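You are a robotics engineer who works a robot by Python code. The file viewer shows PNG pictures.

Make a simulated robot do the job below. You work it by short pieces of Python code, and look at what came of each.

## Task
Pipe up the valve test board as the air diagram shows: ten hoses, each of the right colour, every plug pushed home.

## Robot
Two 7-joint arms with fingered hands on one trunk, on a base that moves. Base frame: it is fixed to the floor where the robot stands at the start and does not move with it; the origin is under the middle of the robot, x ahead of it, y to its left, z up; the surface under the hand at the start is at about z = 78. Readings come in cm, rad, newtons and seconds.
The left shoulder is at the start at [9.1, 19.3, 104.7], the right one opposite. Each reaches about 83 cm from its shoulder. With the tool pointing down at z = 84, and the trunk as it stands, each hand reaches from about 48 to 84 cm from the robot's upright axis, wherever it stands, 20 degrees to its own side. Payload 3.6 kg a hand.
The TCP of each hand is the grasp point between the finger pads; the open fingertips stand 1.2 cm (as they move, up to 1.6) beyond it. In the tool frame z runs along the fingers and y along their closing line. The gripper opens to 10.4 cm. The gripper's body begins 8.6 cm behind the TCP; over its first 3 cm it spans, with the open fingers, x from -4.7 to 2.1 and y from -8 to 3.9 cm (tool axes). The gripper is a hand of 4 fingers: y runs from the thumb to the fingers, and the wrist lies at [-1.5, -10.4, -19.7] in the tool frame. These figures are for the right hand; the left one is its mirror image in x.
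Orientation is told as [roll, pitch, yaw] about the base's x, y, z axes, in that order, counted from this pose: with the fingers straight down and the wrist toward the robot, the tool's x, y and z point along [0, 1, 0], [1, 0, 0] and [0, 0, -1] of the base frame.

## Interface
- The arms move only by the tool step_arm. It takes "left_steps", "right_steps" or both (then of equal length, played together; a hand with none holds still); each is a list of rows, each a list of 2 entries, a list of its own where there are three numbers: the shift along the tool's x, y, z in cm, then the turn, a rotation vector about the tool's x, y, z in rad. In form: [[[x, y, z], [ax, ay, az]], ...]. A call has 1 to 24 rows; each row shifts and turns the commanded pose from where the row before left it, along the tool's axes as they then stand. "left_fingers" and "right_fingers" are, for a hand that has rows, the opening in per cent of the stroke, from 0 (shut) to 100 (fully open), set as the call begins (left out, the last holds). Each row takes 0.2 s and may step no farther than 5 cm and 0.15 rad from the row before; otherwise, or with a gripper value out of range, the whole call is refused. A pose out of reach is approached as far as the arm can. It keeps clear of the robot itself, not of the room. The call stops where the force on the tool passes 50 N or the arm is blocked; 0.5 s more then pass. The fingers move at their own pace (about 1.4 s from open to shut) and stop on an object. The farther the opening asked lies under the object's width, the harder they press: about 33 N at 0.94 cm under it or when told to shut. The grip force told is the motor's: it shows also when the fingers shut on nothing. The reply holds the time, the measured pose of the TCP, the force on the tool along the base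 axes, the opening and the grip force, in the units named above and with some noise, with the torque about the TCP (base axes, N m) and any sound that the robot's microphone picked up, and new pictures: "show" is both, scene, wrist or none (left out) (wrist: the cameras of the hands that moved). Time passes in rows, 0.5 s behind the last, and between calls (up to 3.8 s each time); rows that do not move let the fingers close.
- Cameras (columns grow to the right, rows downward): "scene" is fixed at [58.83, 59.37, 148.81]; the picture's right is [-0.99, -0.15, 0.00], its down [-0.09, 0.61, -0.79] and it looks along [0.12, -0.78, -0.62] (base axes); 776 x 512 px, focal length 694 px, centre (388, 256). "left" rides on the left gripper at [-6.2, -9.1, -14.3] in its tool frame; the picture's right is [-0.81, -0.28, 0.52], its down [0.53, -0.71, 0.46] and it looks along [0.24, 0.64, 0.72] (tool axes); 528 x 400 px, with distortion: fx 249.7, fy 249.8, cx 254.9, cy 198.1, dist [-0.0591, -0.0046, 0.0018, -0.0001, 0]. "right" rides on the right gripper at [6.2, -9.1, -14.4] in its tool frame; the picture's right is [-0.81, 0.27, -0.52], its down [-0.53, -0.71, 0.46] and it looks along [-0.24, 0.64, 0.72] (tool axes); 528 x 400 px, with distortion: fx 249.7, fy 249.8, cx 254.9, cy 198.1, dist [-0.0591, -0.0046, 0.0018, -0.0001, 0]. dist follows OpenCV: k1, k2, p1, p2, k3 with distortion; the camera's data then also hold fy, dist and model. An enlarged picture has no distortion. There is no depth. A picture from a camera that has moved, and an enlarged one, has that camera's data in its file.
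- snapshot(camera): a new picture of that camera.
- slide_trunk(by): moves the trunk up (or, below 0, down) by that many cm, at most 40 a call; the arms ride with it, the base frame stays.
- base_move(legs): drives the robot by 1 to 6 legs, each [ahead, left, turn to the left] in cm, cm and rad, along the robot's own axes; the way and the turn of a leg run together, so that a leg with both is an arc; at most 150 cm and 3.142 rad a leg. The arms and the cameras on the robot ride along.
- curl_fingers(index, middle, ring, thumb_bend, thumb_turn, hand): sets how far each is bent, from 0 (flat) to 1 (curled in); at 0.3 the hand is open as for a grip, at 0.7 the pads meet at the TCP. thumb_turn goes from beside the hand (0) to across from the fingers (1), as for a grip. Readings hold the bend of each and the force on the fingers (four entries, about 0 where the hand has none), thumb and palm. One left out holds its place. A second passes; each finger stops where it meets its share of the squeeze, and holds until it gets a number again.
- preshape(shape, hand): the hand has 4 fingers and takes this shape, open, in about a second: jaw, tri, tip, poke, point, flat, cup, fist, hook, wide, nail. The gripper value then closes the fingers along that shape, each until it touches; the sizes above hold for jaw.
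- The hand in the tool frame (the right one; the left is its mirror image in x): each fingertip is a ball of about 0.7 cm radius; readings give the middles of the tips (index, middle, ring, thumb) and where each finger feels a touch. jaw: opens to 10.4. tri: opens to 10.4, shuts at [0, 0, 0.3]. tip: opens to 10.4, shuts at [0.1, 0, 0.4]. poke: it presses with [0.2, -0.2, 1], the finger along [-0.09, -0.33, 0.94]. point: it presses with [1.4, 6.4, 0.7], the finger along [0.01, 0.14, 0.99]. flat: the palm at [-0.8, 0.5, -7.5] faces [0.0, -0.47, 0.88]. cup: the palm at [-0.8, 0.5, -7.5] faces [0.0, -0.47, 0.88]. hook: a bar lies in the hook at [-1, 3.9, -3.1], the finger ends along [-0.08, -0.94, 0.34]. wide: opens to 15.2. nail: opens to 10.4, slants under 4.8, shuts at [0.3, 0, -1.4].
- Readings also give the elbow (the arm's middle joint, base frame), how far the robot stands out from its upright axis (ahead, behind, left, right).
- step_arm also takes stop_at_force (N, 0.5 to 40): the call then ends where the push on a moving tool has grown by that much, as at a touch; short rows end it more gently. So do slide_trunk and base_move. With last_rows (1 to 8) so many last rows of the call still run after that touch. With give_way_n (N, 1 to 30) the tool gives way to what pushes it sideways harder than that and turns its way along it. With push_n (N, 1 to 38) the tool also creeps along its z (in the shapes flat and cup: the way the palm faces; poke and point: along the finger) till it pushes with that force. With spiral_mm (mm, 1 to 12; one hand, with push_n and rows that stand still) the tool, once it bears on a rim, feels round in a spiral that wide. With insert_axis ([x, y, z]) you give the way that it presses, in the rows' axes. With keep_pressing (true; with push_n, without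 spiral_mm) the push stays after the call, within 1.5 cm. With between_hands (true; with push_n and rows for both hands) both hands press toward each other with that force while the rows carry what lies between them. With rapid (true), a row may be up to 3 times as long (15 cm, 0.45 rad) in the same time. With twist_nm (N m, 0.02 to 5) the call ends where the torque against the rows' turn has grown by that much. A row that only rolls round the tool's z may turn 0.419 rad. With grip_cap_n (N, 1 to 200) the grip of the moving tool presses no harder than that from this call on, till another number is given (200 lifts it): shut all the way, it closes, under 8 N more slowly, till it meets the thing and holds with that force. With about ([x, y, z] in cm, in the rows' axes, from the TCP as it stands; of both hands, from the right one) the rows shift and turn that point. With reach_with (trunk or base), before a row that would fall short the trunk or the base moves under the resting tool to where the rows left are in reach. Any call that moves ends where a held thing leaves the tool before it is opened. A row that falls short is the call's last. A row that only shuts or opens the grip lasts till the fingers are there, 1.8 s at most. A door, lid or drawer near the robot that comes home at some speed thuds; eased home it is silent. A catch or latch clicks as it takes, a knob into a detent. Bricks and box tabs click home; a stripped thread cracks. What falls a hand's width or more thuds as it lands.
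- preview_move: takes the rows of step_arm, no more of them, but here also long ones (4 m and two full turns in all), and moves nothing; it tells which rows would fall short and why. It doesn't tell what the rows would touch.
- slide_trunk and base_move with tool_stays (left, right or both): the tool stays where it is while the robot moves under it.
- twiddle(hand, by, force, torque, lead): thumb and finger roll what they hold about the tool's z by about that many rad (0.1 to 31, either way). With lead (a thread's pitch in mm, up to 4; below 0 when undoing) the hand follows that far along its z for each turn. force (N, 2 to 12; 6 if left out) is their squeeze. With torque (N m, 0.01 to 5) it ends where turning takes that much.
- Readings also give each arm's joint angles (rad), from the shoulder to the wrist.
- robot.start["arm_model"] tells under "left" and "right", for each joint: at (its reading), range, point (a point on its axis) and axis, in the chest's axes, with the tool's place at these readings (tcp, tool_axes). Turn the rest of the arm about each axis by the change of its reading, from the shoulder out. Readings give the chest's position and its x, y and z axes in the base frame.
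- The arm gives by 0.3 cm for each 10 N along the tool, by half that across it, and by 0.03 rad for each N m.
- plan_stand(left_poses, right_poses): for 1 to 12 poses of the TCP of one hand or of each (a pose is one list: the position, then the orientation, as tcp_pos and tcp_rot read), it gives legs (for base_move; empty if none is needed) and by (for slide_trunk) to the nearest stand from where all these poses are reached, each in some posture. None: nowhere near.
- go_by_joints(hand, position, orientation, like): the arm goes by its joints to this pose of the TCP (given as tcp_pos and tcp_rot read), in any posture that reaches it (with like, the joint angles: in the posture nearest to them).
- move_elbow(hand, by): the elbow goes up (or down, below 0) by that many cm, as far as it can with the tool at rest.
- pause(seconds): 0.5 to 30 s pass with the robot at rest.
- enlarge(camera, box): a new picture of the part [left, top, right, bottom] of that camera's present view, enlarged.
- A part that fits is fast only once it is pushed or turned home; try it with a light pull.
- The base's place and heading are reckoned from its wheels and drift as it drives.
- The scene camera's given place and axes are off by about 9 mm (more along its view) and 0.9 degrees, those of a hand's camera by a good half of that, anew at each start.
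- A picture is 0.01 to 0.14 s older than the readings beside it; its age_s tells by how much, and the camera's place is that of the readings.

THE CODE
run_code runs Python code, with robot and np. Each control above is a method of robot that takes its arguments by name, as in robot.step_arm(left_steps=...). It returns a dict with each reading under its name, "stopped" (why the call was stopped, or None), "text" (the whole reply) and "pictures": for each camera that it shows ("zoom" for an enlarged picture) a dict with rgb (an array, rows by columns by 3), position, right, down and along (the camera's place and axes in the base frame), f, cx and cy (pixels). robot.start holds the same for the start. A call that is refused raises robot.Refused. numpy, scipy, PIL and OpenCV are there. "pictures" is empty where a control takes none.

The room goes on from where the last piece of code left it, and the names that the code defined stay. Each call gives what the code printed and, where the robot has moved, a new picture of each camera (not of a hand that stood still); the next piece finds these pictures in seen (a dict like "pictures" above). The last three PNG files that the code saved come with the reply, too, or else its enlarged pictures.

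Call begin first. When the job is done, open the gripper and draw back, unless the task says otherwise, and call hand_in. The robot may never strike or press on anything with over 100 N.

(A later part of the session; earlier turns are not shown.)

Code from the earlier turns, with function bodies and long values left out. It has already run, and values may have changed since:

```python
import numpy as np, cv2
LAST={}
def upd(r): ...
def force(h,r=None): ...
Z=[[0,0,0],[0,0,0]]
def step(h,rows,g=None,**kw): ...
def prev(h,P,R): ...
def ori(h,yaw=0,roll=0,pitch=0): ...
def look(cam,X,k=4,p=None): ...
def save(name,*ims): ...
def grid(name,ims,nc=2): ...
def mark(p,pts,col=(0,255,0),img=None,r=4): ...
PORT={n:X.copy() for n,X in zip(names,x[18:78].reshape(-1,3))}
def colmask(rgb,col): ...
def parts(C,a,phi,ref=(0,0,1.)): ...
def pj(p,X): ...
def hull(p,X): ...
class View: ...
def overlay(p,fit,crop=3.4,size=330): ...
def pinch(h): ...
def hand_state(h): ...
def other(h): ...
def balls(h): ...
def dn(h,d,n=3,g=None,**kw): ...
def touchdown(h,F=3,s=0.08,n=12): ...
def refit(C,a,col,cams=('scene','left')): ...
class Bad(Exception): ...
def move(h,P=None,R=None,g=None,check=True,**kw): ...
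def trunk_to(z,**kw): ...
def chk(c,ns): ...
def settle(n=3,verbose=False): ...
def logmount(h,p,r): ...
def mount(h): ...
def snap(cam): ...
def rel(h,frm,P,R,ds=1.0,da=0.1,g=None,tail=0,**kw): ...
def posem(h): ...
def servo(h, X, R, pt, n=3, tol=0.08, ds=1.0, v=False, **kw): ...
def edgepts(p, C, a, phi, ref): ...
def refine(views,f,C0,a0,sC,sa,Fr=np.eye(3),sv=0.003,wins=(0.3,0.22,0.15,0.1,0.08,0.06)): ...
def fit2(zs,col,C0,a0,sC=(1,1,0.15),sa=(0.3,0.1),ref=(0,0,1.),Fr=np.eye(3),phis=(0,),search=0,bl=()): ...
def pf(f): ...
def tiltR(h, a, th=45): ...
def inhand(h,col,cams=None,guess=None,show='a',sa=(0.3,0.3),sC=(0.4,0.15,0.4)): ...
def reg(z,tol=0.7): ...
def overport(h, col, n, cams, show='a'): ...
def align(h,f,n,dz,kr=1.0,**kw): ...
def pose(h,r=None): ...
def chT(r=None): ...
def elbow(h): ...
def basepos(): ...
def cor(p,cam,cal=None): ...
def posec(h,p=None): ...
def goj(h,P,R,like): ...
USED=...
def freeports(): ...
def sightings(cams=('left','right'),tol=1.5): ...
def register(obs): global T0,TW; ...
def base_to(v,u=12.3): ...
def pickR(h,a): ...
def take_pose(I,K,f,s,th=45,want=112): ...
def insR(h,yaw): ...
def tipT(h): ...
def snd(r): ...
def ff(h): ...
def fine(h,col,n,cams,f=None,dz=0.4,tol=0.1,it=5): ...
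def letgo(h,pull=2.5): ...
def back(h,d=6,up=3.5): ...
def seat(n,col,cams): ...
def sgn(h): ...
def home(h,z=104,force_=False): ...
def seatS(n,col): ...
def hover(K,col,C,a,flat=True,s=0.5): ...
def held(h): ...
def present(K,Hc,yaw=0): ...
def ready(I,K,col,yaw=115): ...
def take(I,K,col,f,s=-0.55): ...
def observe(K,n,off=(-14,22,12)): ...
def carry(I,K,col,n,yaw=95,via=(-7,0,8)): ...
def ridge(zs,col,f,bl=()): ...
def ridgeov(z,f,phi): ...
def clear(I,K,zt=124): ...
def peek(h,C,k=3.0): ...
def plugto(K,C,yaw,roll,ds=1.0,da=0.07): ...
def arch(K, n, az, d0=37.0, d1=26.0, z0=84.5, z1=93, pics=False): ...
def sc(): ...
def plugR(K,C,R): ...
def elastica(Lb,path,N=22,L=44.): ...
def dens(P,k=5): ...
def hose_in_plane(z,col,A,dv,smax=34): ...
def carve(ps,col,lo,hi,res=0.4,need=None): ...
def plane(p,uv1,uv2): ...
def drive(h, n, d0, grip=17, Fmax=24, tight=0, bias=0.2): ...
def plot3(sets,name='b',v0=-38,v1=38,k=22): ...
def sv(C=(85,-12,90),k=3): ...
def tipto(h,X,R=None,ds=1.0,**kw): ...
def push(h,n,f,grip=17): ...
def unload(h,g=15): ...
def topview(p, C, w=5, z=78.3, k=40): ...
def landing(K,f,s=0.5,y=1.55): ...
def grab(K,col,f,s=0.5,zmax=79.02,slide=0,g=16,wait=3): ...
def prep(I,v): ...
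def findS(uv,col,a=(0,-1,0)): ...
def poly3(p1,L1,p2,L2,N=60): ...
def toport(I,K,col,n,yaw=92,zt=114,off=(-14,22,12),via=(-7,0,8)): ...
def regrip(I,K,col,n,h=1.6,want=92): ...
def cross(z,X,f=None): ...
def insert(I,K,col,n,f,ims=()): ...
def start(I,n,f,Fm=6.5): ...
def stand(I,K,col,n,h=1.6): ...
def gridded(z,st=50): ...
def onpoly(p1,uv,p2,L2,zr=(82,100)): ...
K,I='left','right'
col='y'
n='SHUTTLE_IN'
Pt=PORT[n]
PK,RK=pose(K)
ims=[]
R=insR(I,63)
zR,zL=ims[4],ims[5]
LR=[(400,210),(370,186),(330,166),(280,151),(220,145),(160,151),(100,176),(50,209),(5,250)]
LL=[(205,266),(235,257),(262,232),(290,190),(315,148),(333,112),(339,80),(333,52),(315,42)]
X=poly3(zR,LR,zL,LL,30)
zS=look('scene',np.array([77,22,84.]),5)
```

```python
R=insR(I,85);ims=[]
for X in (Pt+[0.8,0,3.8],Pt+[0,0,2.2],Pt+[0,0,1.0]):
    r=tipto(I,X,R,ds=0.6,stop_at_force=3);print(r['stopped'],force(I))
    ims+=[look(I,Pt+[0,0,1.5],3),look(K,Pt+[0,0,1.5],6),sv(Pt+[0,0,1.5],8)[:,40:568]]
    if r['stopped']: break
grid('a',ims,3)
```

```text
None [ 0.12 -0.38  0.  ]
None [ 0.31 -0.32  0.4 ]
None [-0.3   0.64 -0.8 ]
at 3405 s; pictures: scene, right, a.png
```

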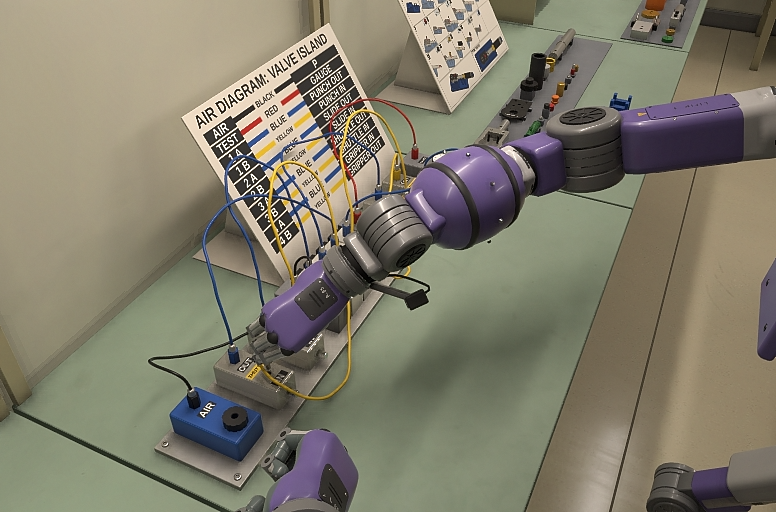

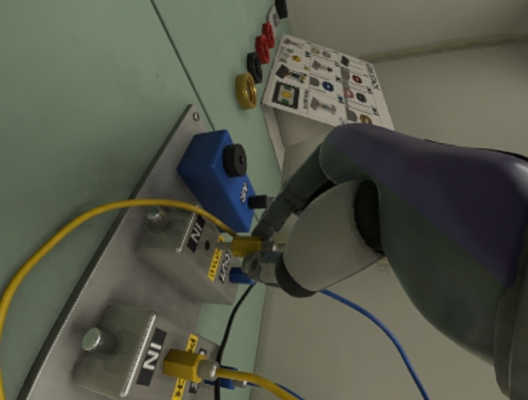

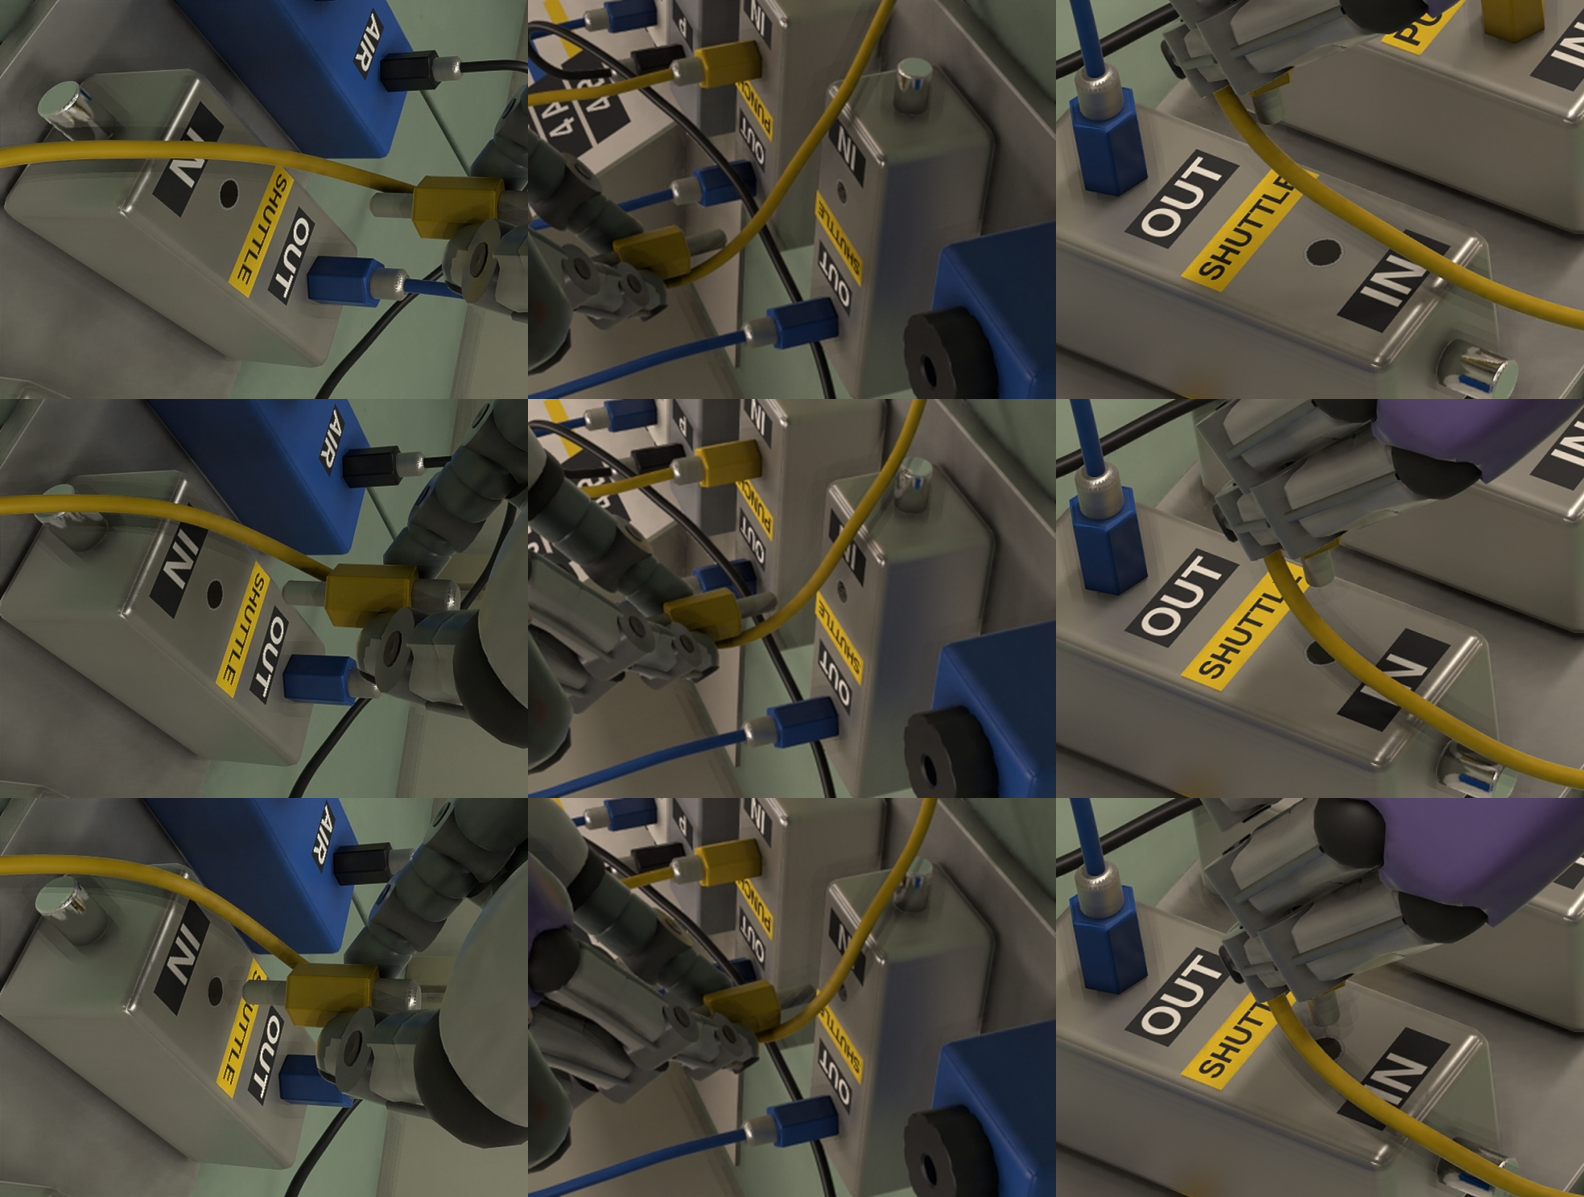

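```python
REGF={}
for z in (ims[1],ims[4]):
    z2,e=reg(z);print(e)
    if e is not None: REGF['left']=e
_reg=reg
def reg(z,tol=0.7):
    if z['cam'] in REGF:
        e=REGF[z['cam']];return dict(z,cx=z['cx']+e[0]*z['f'],cy=z['cy']+e[1]*z['f']),e
    return _reg(z,tol)
f,i1=overport(I,col,n,[I,K],None)
f2,i2=overport(I,col,n,[I,'scene'],None)
save('a',*i1,*i2)
```

```text
[0. 0.]
[0. 0.]
tip-port [-0.1  -0.04  0.93] a [-0.03  0.02 -1.  ] inl [42. 31.] off [0.   0.03] reg [True, True] dP [ 0.01 -0.06 -0.08] HOLD [ 0.63 -0.06  0.62] [ 0.68 -0.06  0.73]
tip-port [-0.13 -0.05  0.94] a [-0.04  0.02 -1.  ] inl [43. 14.] off [0.   0.01] reg [True, False] dP [ 0.01 -0.06 -0.08] HOLD [ 0.63 -0.08  0.6 ] [ 0.68 -0.06  0.73]
at 3405 s; pictures: a.png
```

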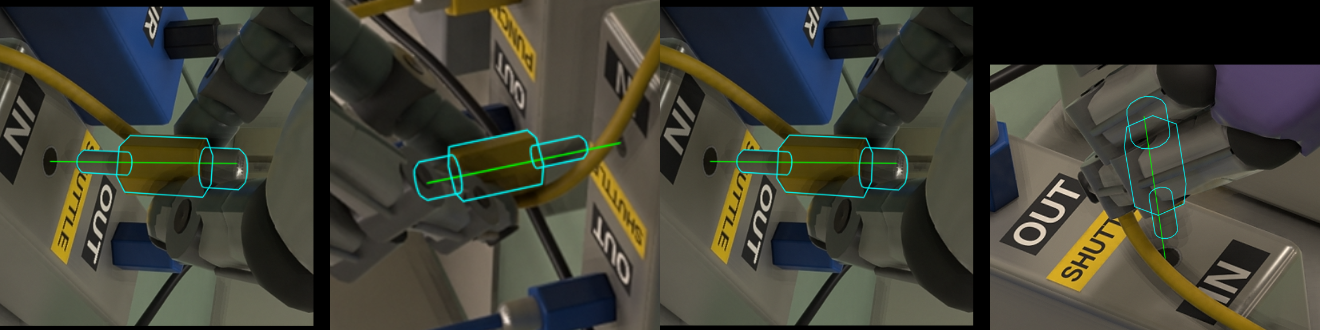

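```python
za,zb=ims[1],look(K,Pt+[2,2,4],3)
print(za['along'],zb['along'],za['position'],zb['position'],za['cx'],zb['cx'])
REFP={'left':(ims[4],_reg(ims[4])[1])}
print(np.round(1000*_reg(ims[1])[1],2),np.round(1000*_reg(ims[4])[1],2))
def reg(z,tol=0.7):
    if z['cam'] in REFP:
        r_,e=REFP[z['cam']]
        return dict(z,cx=z['cx']+e[0]*z['f'],cy=z['cy']+e[1]*z['f'],**{k:r_[k] for k in ('position','right','down','along')}),e
    return _reg(z,tol)
f,i1=overport(I,col,n,[I,K],None)
save('a',*i1,mark(reg(look(K,Pt,10))[0],[Pt]))
```

```text
[ 0.61 -0.76 -0.22] [ 0.61 -0.76 -0.22] [49.7  57.16 98.11] [49.69 57.16 98.11] 107.0 214.9
[3.4  1.43] [3.2  0.91]
tip-port [-0.11 -0.04  0.93] a [-0.03  0.02 -1.  ] inl [44. 31.] off [0.   0.03] reg [True, True] dP [ 0.01 -0.06 -0.08] HOLD [ 0.63 -0.07  0.61] [ 0.68 -0.06  0.73]
at 3405 s; pictures: a.png
```

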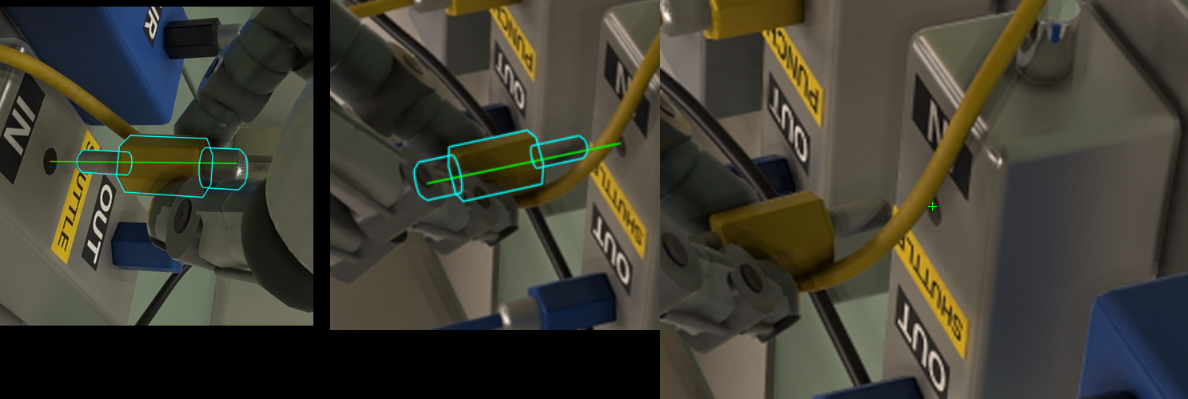

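```python
f,i2=fine(I,col,n,[I,K],f,tol=0.08)
z0=pose(I)[0][2]-(f['tip']-PORT[n])[2];log=[]
for i in range(12):
    r=dn(I,(0,0,-0.15),2);F=force(I);d=z0-pose(I)[0][2];log.append('%.2f:%.1f(%.0f,%.0f)'%(d,F[2],F[0],F[1]))
    if d>0.5 or F[2]>5: break
print(' '.join(log),ff(I))
save('a',*i2);save('b',look(I,Pt+[0,0,1],4.5),look(K,Pt+[0,0,1],9),sv(Pt+[0,0,1],11))
```

```text
tip-port [0.05 0.02 0.61] a [-0.01  0.   -1.  ] inl [45. 32.] off [0. 0.] reg [True, True] dP [ 0.02 -0.08 -0.11] HOLD [ 0.62 -0.07  0.61] [ 0.68 -0.06  0.73]
-0.38:0.3(0,0) -0.32:0.0(0,0) -0.19:0.1(0,0) 0.09:0.2(0,-0) 0.17:0.0(0,-0) 0.31:1.7(0,0) 0.40:3.1(-0,0) 0.43:3.5(0,-0) 0.59:4.7(0,-0) (6.6, 6.6)
at 3412 s; pictures: scene, right, a.png, b.png
```

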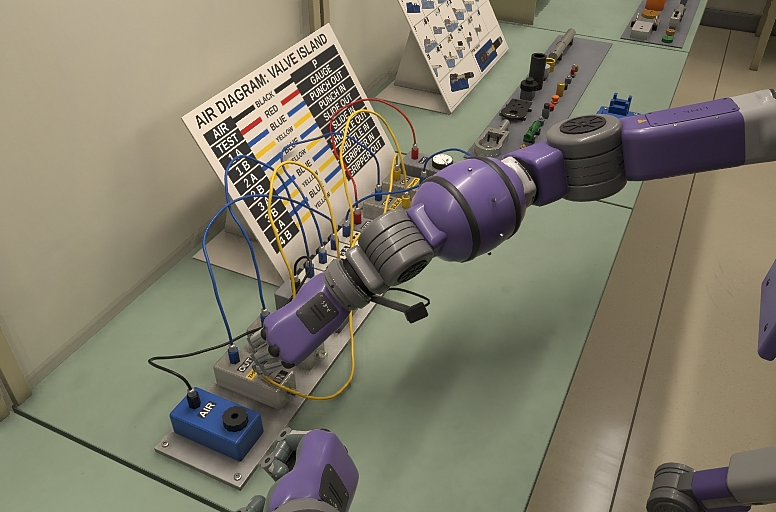

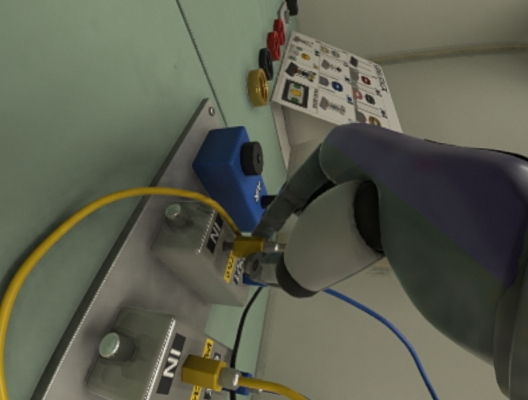

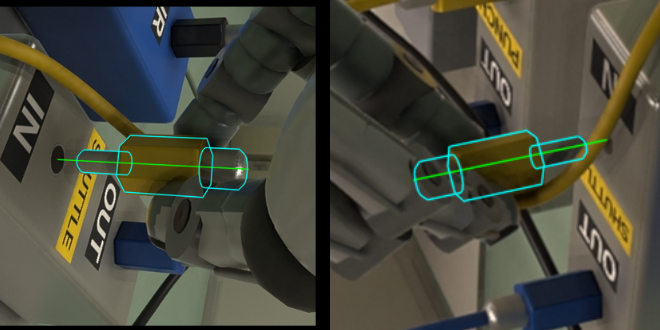

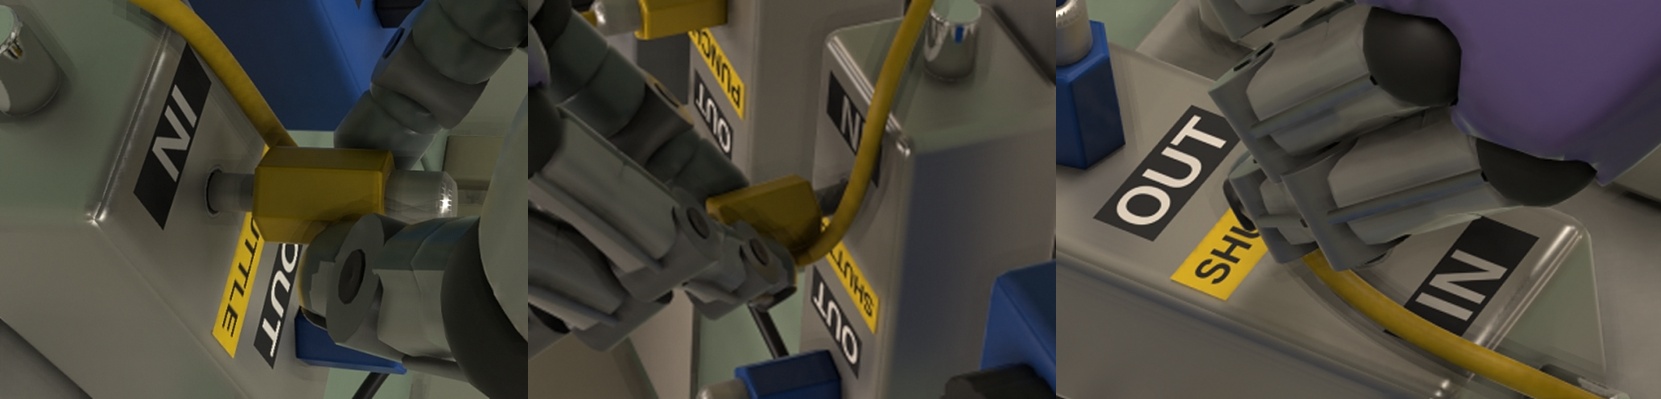

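```python
sn=drive(I,n,d,17)
save('b',look(I,Pt+[0,0,1],4.5),look(K,Pt+[0,0,1],9),sv(Pt+[0,0,1],11))
```

```text
drive 0.73:4.9(1,0) 0.77:5.5(-1,-1) 0.89:5.2(-1,1) 0.92:6.9(-1,2) 0.94:9.2(0,2) 0.97:10.2(0,2) 1.00:11.5(0,2) 1.06:14.0(-0,2) 1.08:15.7(-1,1) 1.09:14.9(-1,1) 1.19:15.7(-0,2) 1.23:16.1(-1,2) 1.33:18.4(-1,1) 1.48:18.3(-0,3) 1.50:18.6(-1,2) 1.58:19.3(-0,3) 1.70:21.2(-1,2) 2.03:16.2(-1,3)* snap 1 [0.12, 1.15, 0.54] [-0.66, -0.89, 0.09]
at 3426 s; pictures: scene, right, b.png
```

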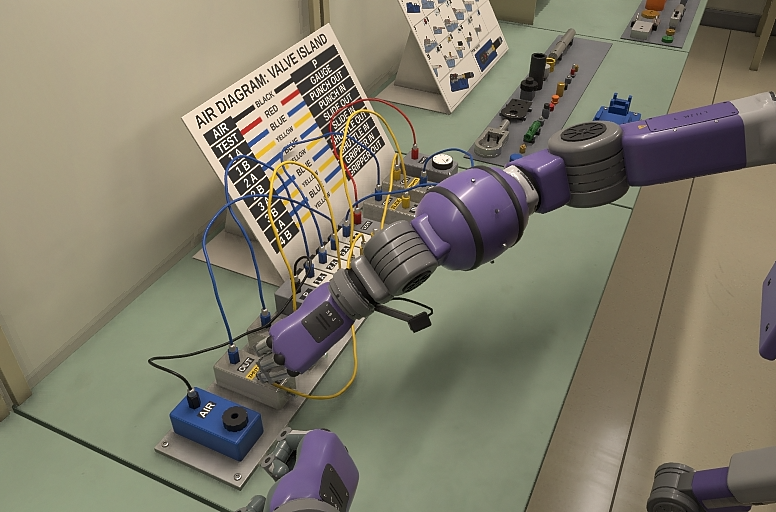

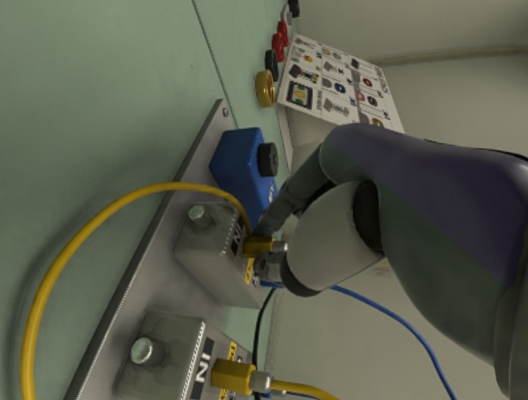

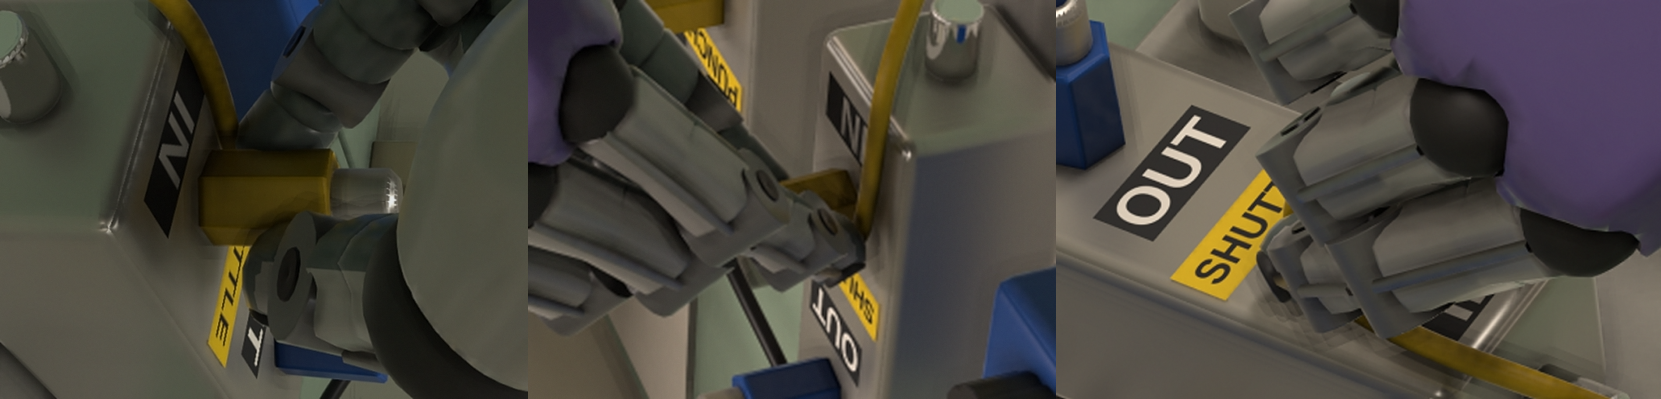

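```python
unload(I);hand_state(I)
P,Rr=pose(I)
move(I,P+[-1.3,0,0.9],Rr,quiet=True,stop_at_force=4);move(I,P+[-6,0,4.5],Rr,ds=1.0,quiet=True,stop_at_force=4)
g,i3,zs=seat(n,col,[I,K])
save('a',*i3,seatS(n,col));save('b',look(I,Pt+[0,0,1],6),look(K,Pt+[0,0,1],10),sv(Pt+[0,0,1],11))
```

```text
right pinch [78.49 25.34 83.82] w 1.67 gf 0.0 ff [0.0, 0.1, 0.0, 0.1, 0.1, 0.0] F [-0.54  0.85  0.29] tips [0.0, 1.68, 0.38] [-0.04, -1.67, 0.35]
seat SHUTTLE_IN hex centre over the port [ 0.01 -0.01  1.15] [33. 38.]
seat (scene) SHUTTLE_IN [0.01 0.01 1.01] [44.]
at 3435 s; pictures: scene, right, a.png, b.png
```

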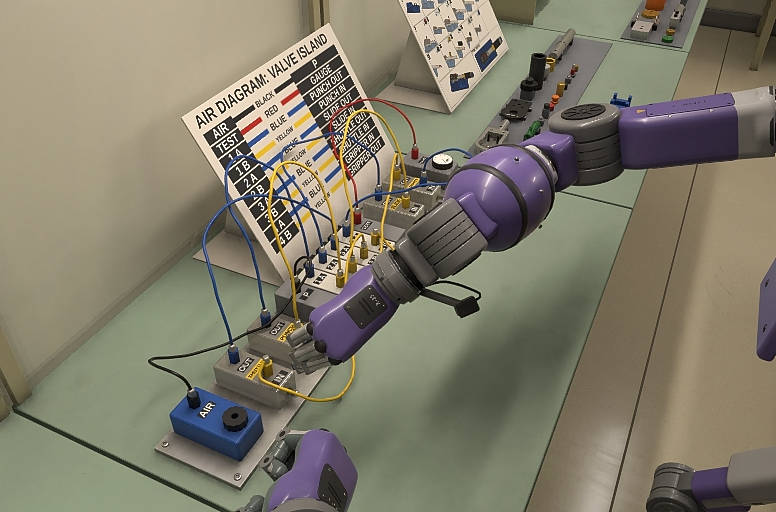

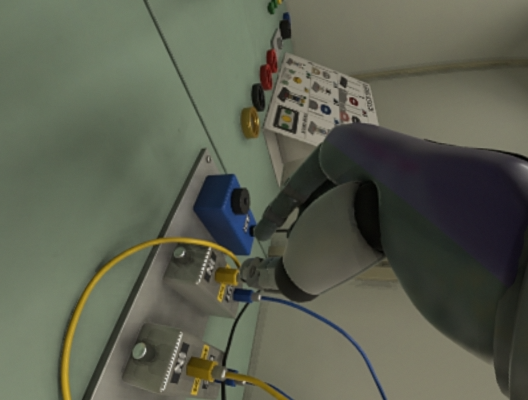

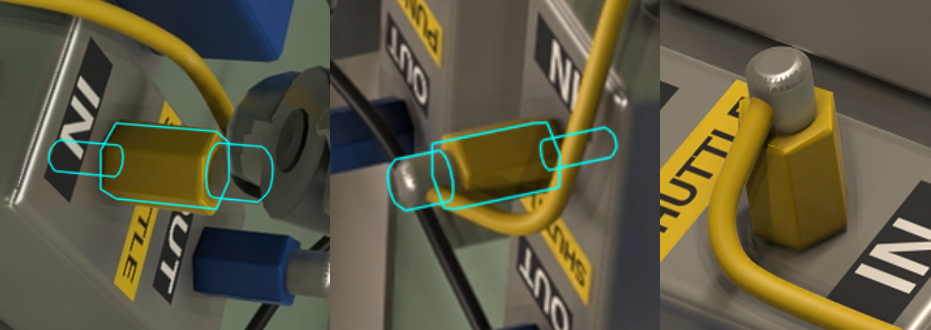

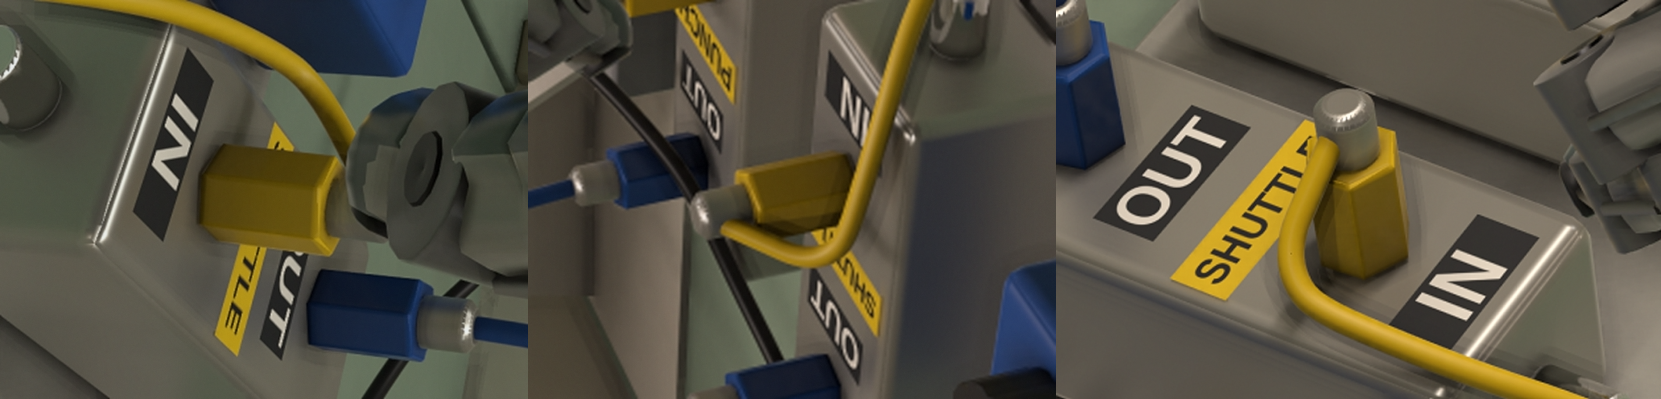

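```python
USED[n]=col
for n_ in ('SHUTTLE_OUT','PUNCH_IN','AIR'): seatS(n_,USED[n_])
zb=look('scene',Pt+[0,0,1.2],14)
h='right';step(h,[Z]*6,g=0,grip_cap_n=8)
ft=np.array(LAST[h+'_fingertips']);mid=(ft[0]+ft[3])/2;print(ft[[0,3]])
R=ori(h,85,-35,0);top=Pt+[0,0,2.95]
move(h,top+[-2,0,3.5]-R@mid,R,ds=1.0,quiet=True,stop_at_force=3)
servo(h,top+[0,0,1.3],R,mid,n=2,stop_at_force=3);hand_state(h)
save('a',look(h,top,4),look(K,top,9),sv(top,10))
```

```text
seat (scene) SHUTTLE_OUT [-0.   -0.    0.94] [42.]
seat (scene) PUNCH_IN [0.   0.   1.02] [23.]
seat (scene) AIR [0.01 0.01 0.91] [42.]
[[ 0.13  0.54  0.48]
 [ 0.1  -0.41  0.24]]
right pinch [78.31 25.3  86.75] w 0.0 gf 8.0 ff [0.1, 0.1, 0.0, 0.0, 0.1, 0.0] F [-0.46  0.49  0.2 ] tips [0.13, 0.54, 0.48] [0.1, -0.41, 0.24]
at 3441 s; pictures: scene, right, a.png
```

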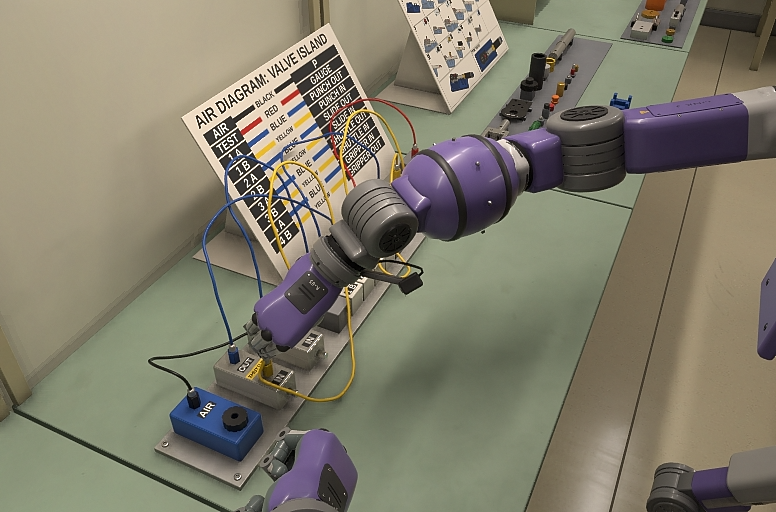

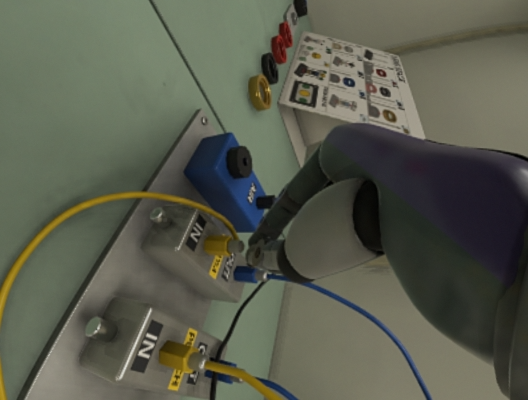

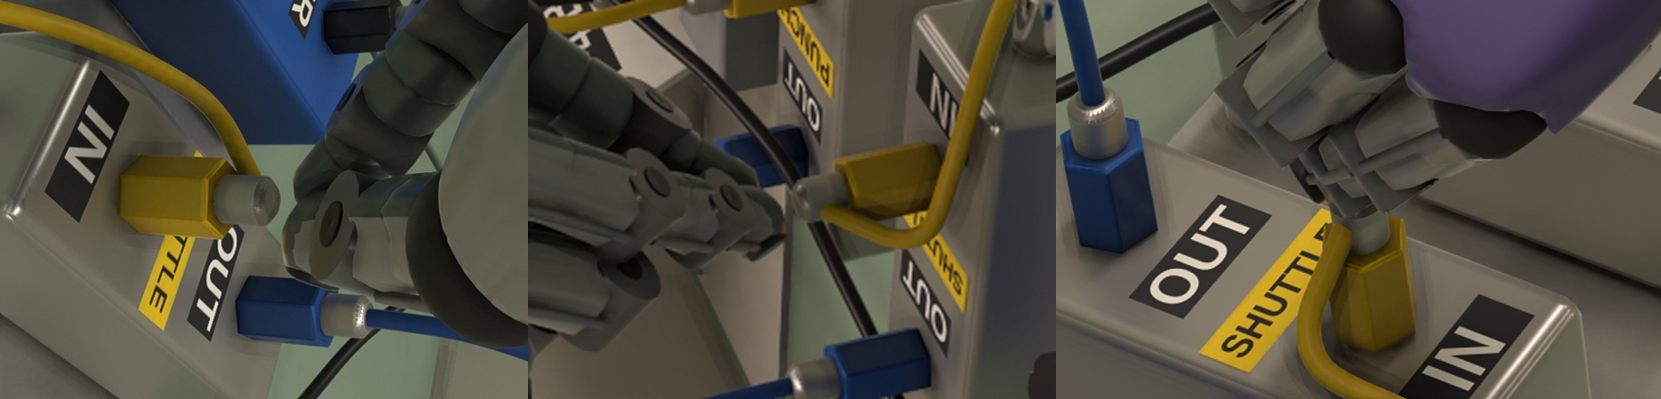

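```python
log=[];dn(h,(0,0.1,0),1)
for i in range(20):
    r=dn(h,(0,0,-0.12),2);F=force(h);log.append('%.2f:%.1f(%.0f,%.0f)%s'%(pinch(h)[2],F[2],F[0],F[1],snd(r) or ''))
    if F[2]>15 or pinch(h)[2]<85.6 or r['stopped']: break
print(' '.join(log));ip=look(K,top,9)
dn(h,(0,0,0.6),1);dn(h,(-0.5,0,1.5),1)
P,Rr=pose(h);move(h,P+[-6,-2,5],Rr,ds=1.5,quiet=True,stop_at_force=3)
za=look('scene',Pt+[0,0,1.2],14);seatS(n,col)
save('a',zb['rgb'][:,200:580],za['rgb'][:,200:580],np.clip(4*np.abs(za['rgb'].astype(int)-zb['rgb']),0,255).astype(np.uint8)[:,200:580],ip)
```

```text
86.81:-0.2(-0,0) 86.65:0.0(0,0) 86.42:0.1(0,-0) 86.35:0.3(-0,0) 86.27:0.3(0,-0) 86.28:2.9(0,0) 86.21:3.7(1,1) 86.19:5.3(0,0) 86.16:6.2(-0,0) 86.10:8.6(-1,0) 86.18:9.7(-1,1) 86.10:10.4(-1,1) 86.09:11.0(-1,1) 86.09:11.7(-1,1) 86.02:13.3(-1,1) 85.98:15.4(-2,0)
seat (scene) SHUTTLE_IN [0.   0.   0.93] [41.]
at 3459 s; pictures: scene, right, a.png
```

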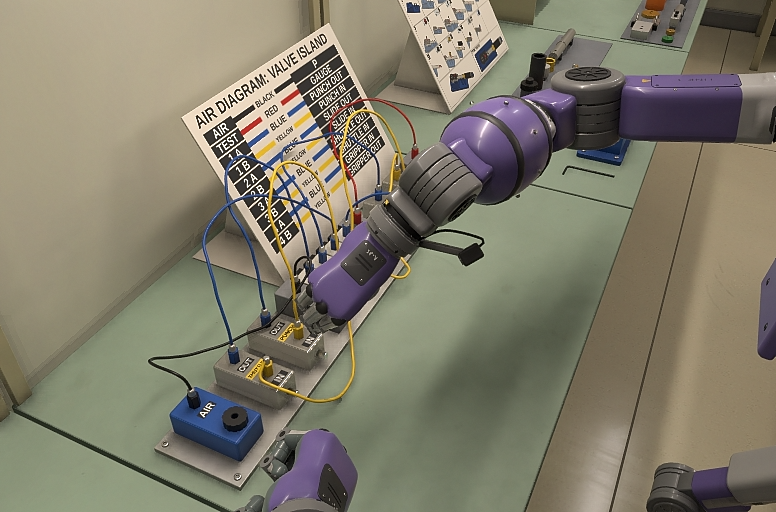

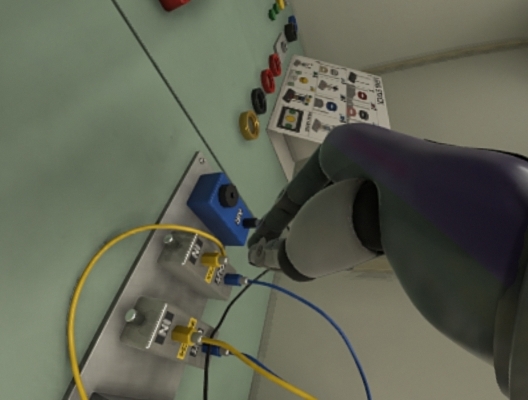

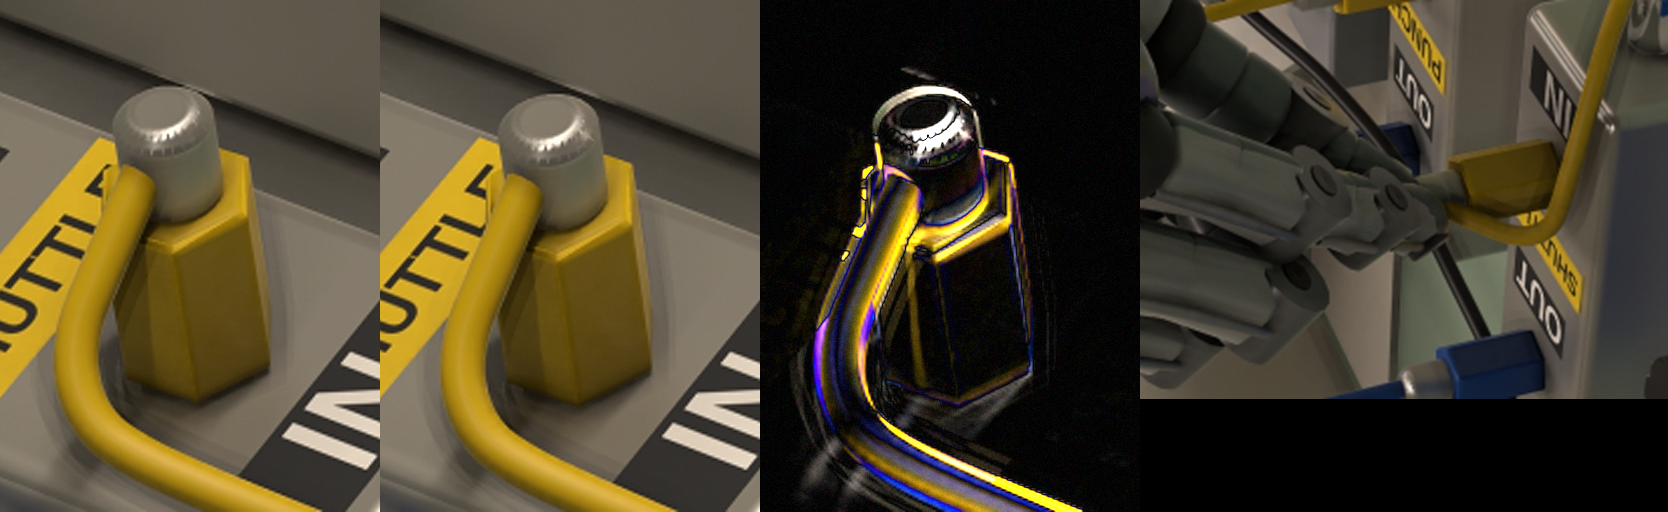

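```python
REFP.clear()
P,Rr=pose('right');move('right',[60,8,101],ori('right',65,-20,0),quiet=True)
move('right',[57,-22,104],ori('right',35,0,0),quiet=True)
def seatS2(n,col):
    z=look('scene',PORT[n]+[0,0,1],14);z=dict(z,cy=z['cy']-0.00014*z['f'])
    f=fit2([z],col,PORT[n]+[0,0,1.0],(0,0,-1),sC=(.02,.02,.4),sa=(.03,.03),ref=(1.,0,0),phis=(0,.35,.7))
    im=overlay(z,f,crop=2.6,size=300);raw=overlay(z,dict(f,a=f['a']),crop=2.6,size=300)
    uv=pj(z,(PORT[n]+[0,0,1.2])[None])[0];s=z['f']/((PORT[n]-z['position'])@z['along']);k=300/(2*2.4*s)
    raw=cv2.warpAffine(z['rgb'],np.array([[k,0,150-k*uv[0]],[0,k,150-k*uv[1]]]),(300,300),flags=cv2.INTER_AREA)
    h_=(f['C']-PORT[n])[2];cv2.putText(raw,'%s %.2f'%(n,h_),(4,16),0,.55,(0,255,0),2)
    return h_,f['inl'][0],raw
order=['AIR','P','TEST','GAUGE','1A','PUNCH_OUT','1B','PUNCH_IN','2A','SLIDE_OUT','2B','SLIDE_IN','3A','SHUTTLE_OUT','3B','SHUTTLE_IN','4A','GRIPPER_IN','4B','GRIPPER_OUT']
res={n_:seatS2(n_,USED[n_]) for n_ in order}
for n_ in order: print(n_,USED[n_],'%.2f %d'%res[n_][:2])
grid('a',[res[n_][2] for n_ in order[:10]],5);grid('b',[res[n_][2] for n_ in order[10:]],5)
```

```text
right at [ 60.18   7.72 101.45] err 0.56 0.006 F [-0.37  0.2   0.3 ] elb [ 49.36 -27.92 113.21] q [ 2.09  0.45 -1.29  2.05  1.12 -1.36  0.35]
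AIR k 0.91 42
P k 0.95 39
TEST r 1.00 40
GAUGE r 1.01 44
1A b 1.00 43
PUNCH_OUT b 0.94 35
1B y 0.99 40
PUNCH_IN y 0.95 39
2A b 0.99 44
SLIDE_OUT b 0.96 37
2B y 0.95 40
SLIDE_IN y 0.94 40
3A b 0.97 44
SHUTTLE_OUT b 0.93 41
3B y 0.93 44
SHUTTLE_IN y 0.94 42
4A b 0.99 30
GRIPPER_IN b 0.94 36
4B y 0.97 29
GRIPPER_OUT y 0.95 40
at 3463 s; pictures: scene, right, a.png, b.png
```

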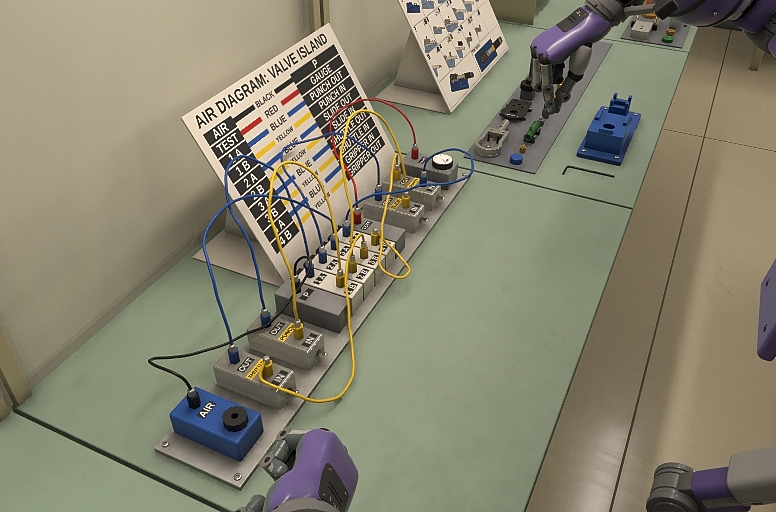

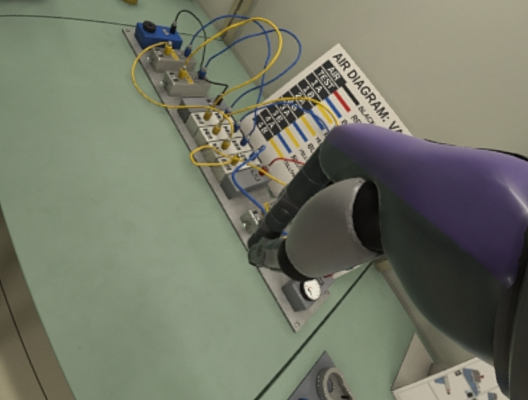

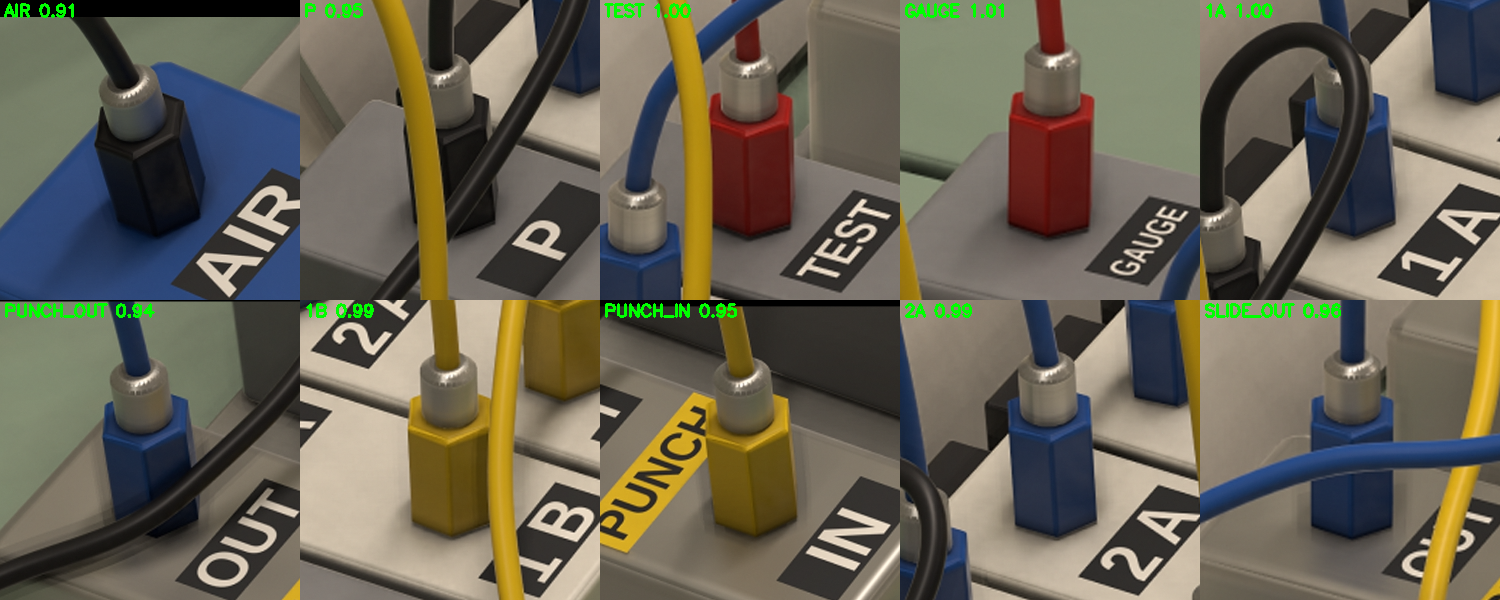

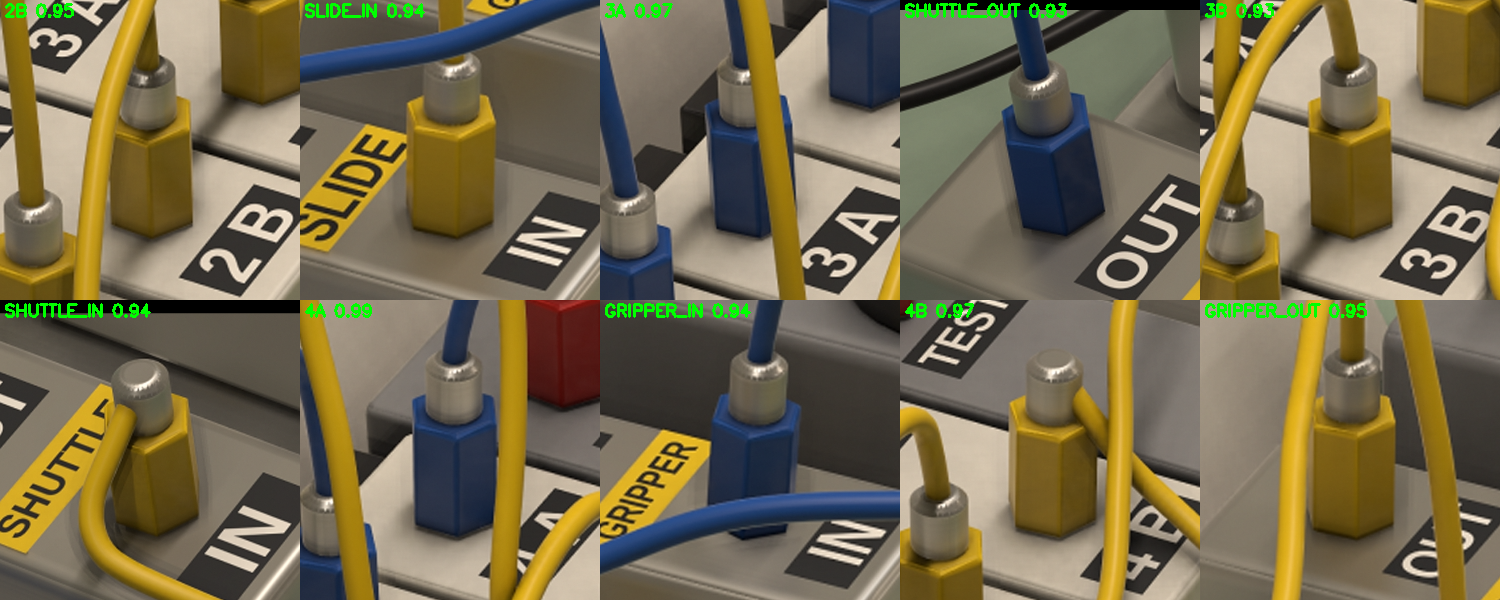

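```python
P,Rr=pose('left');move('left',[60,P[1]-1,103],ori('left',65,-15,0),quiet=True)
trunk_to(122,tool_stays='both')
move('left',[55,36,106],ori('left',35,0,-15),quiet=True)
move('right',[55,-24,106],ori('right',30,0,-15),quiet=True)
for h in ('left','right'):
    upd(robot.preshape(shape='jaw',hand=h));step(h,[Z]*3,g=100)
save('a',look('right',np.array([82,10,90.]),2.3),look('right',np.array([82,-15,90.]),2.0),look('right',np.array([97,-13,93.]),2.3))
save('b',look('left',np.array([82,15,90.]),2.0),look('left',np.array([82,-12,90.]),2.6))
print(pose('left')[0],pose('right')[0])
```

```text
trunk [16.27, -2.42, 122.19] None
[ 54.94  35.76 106.06] [ 54.85 -24.12 106.1 ]
at 3473 s; pictures: scene, right, left, a.png, b.png
```

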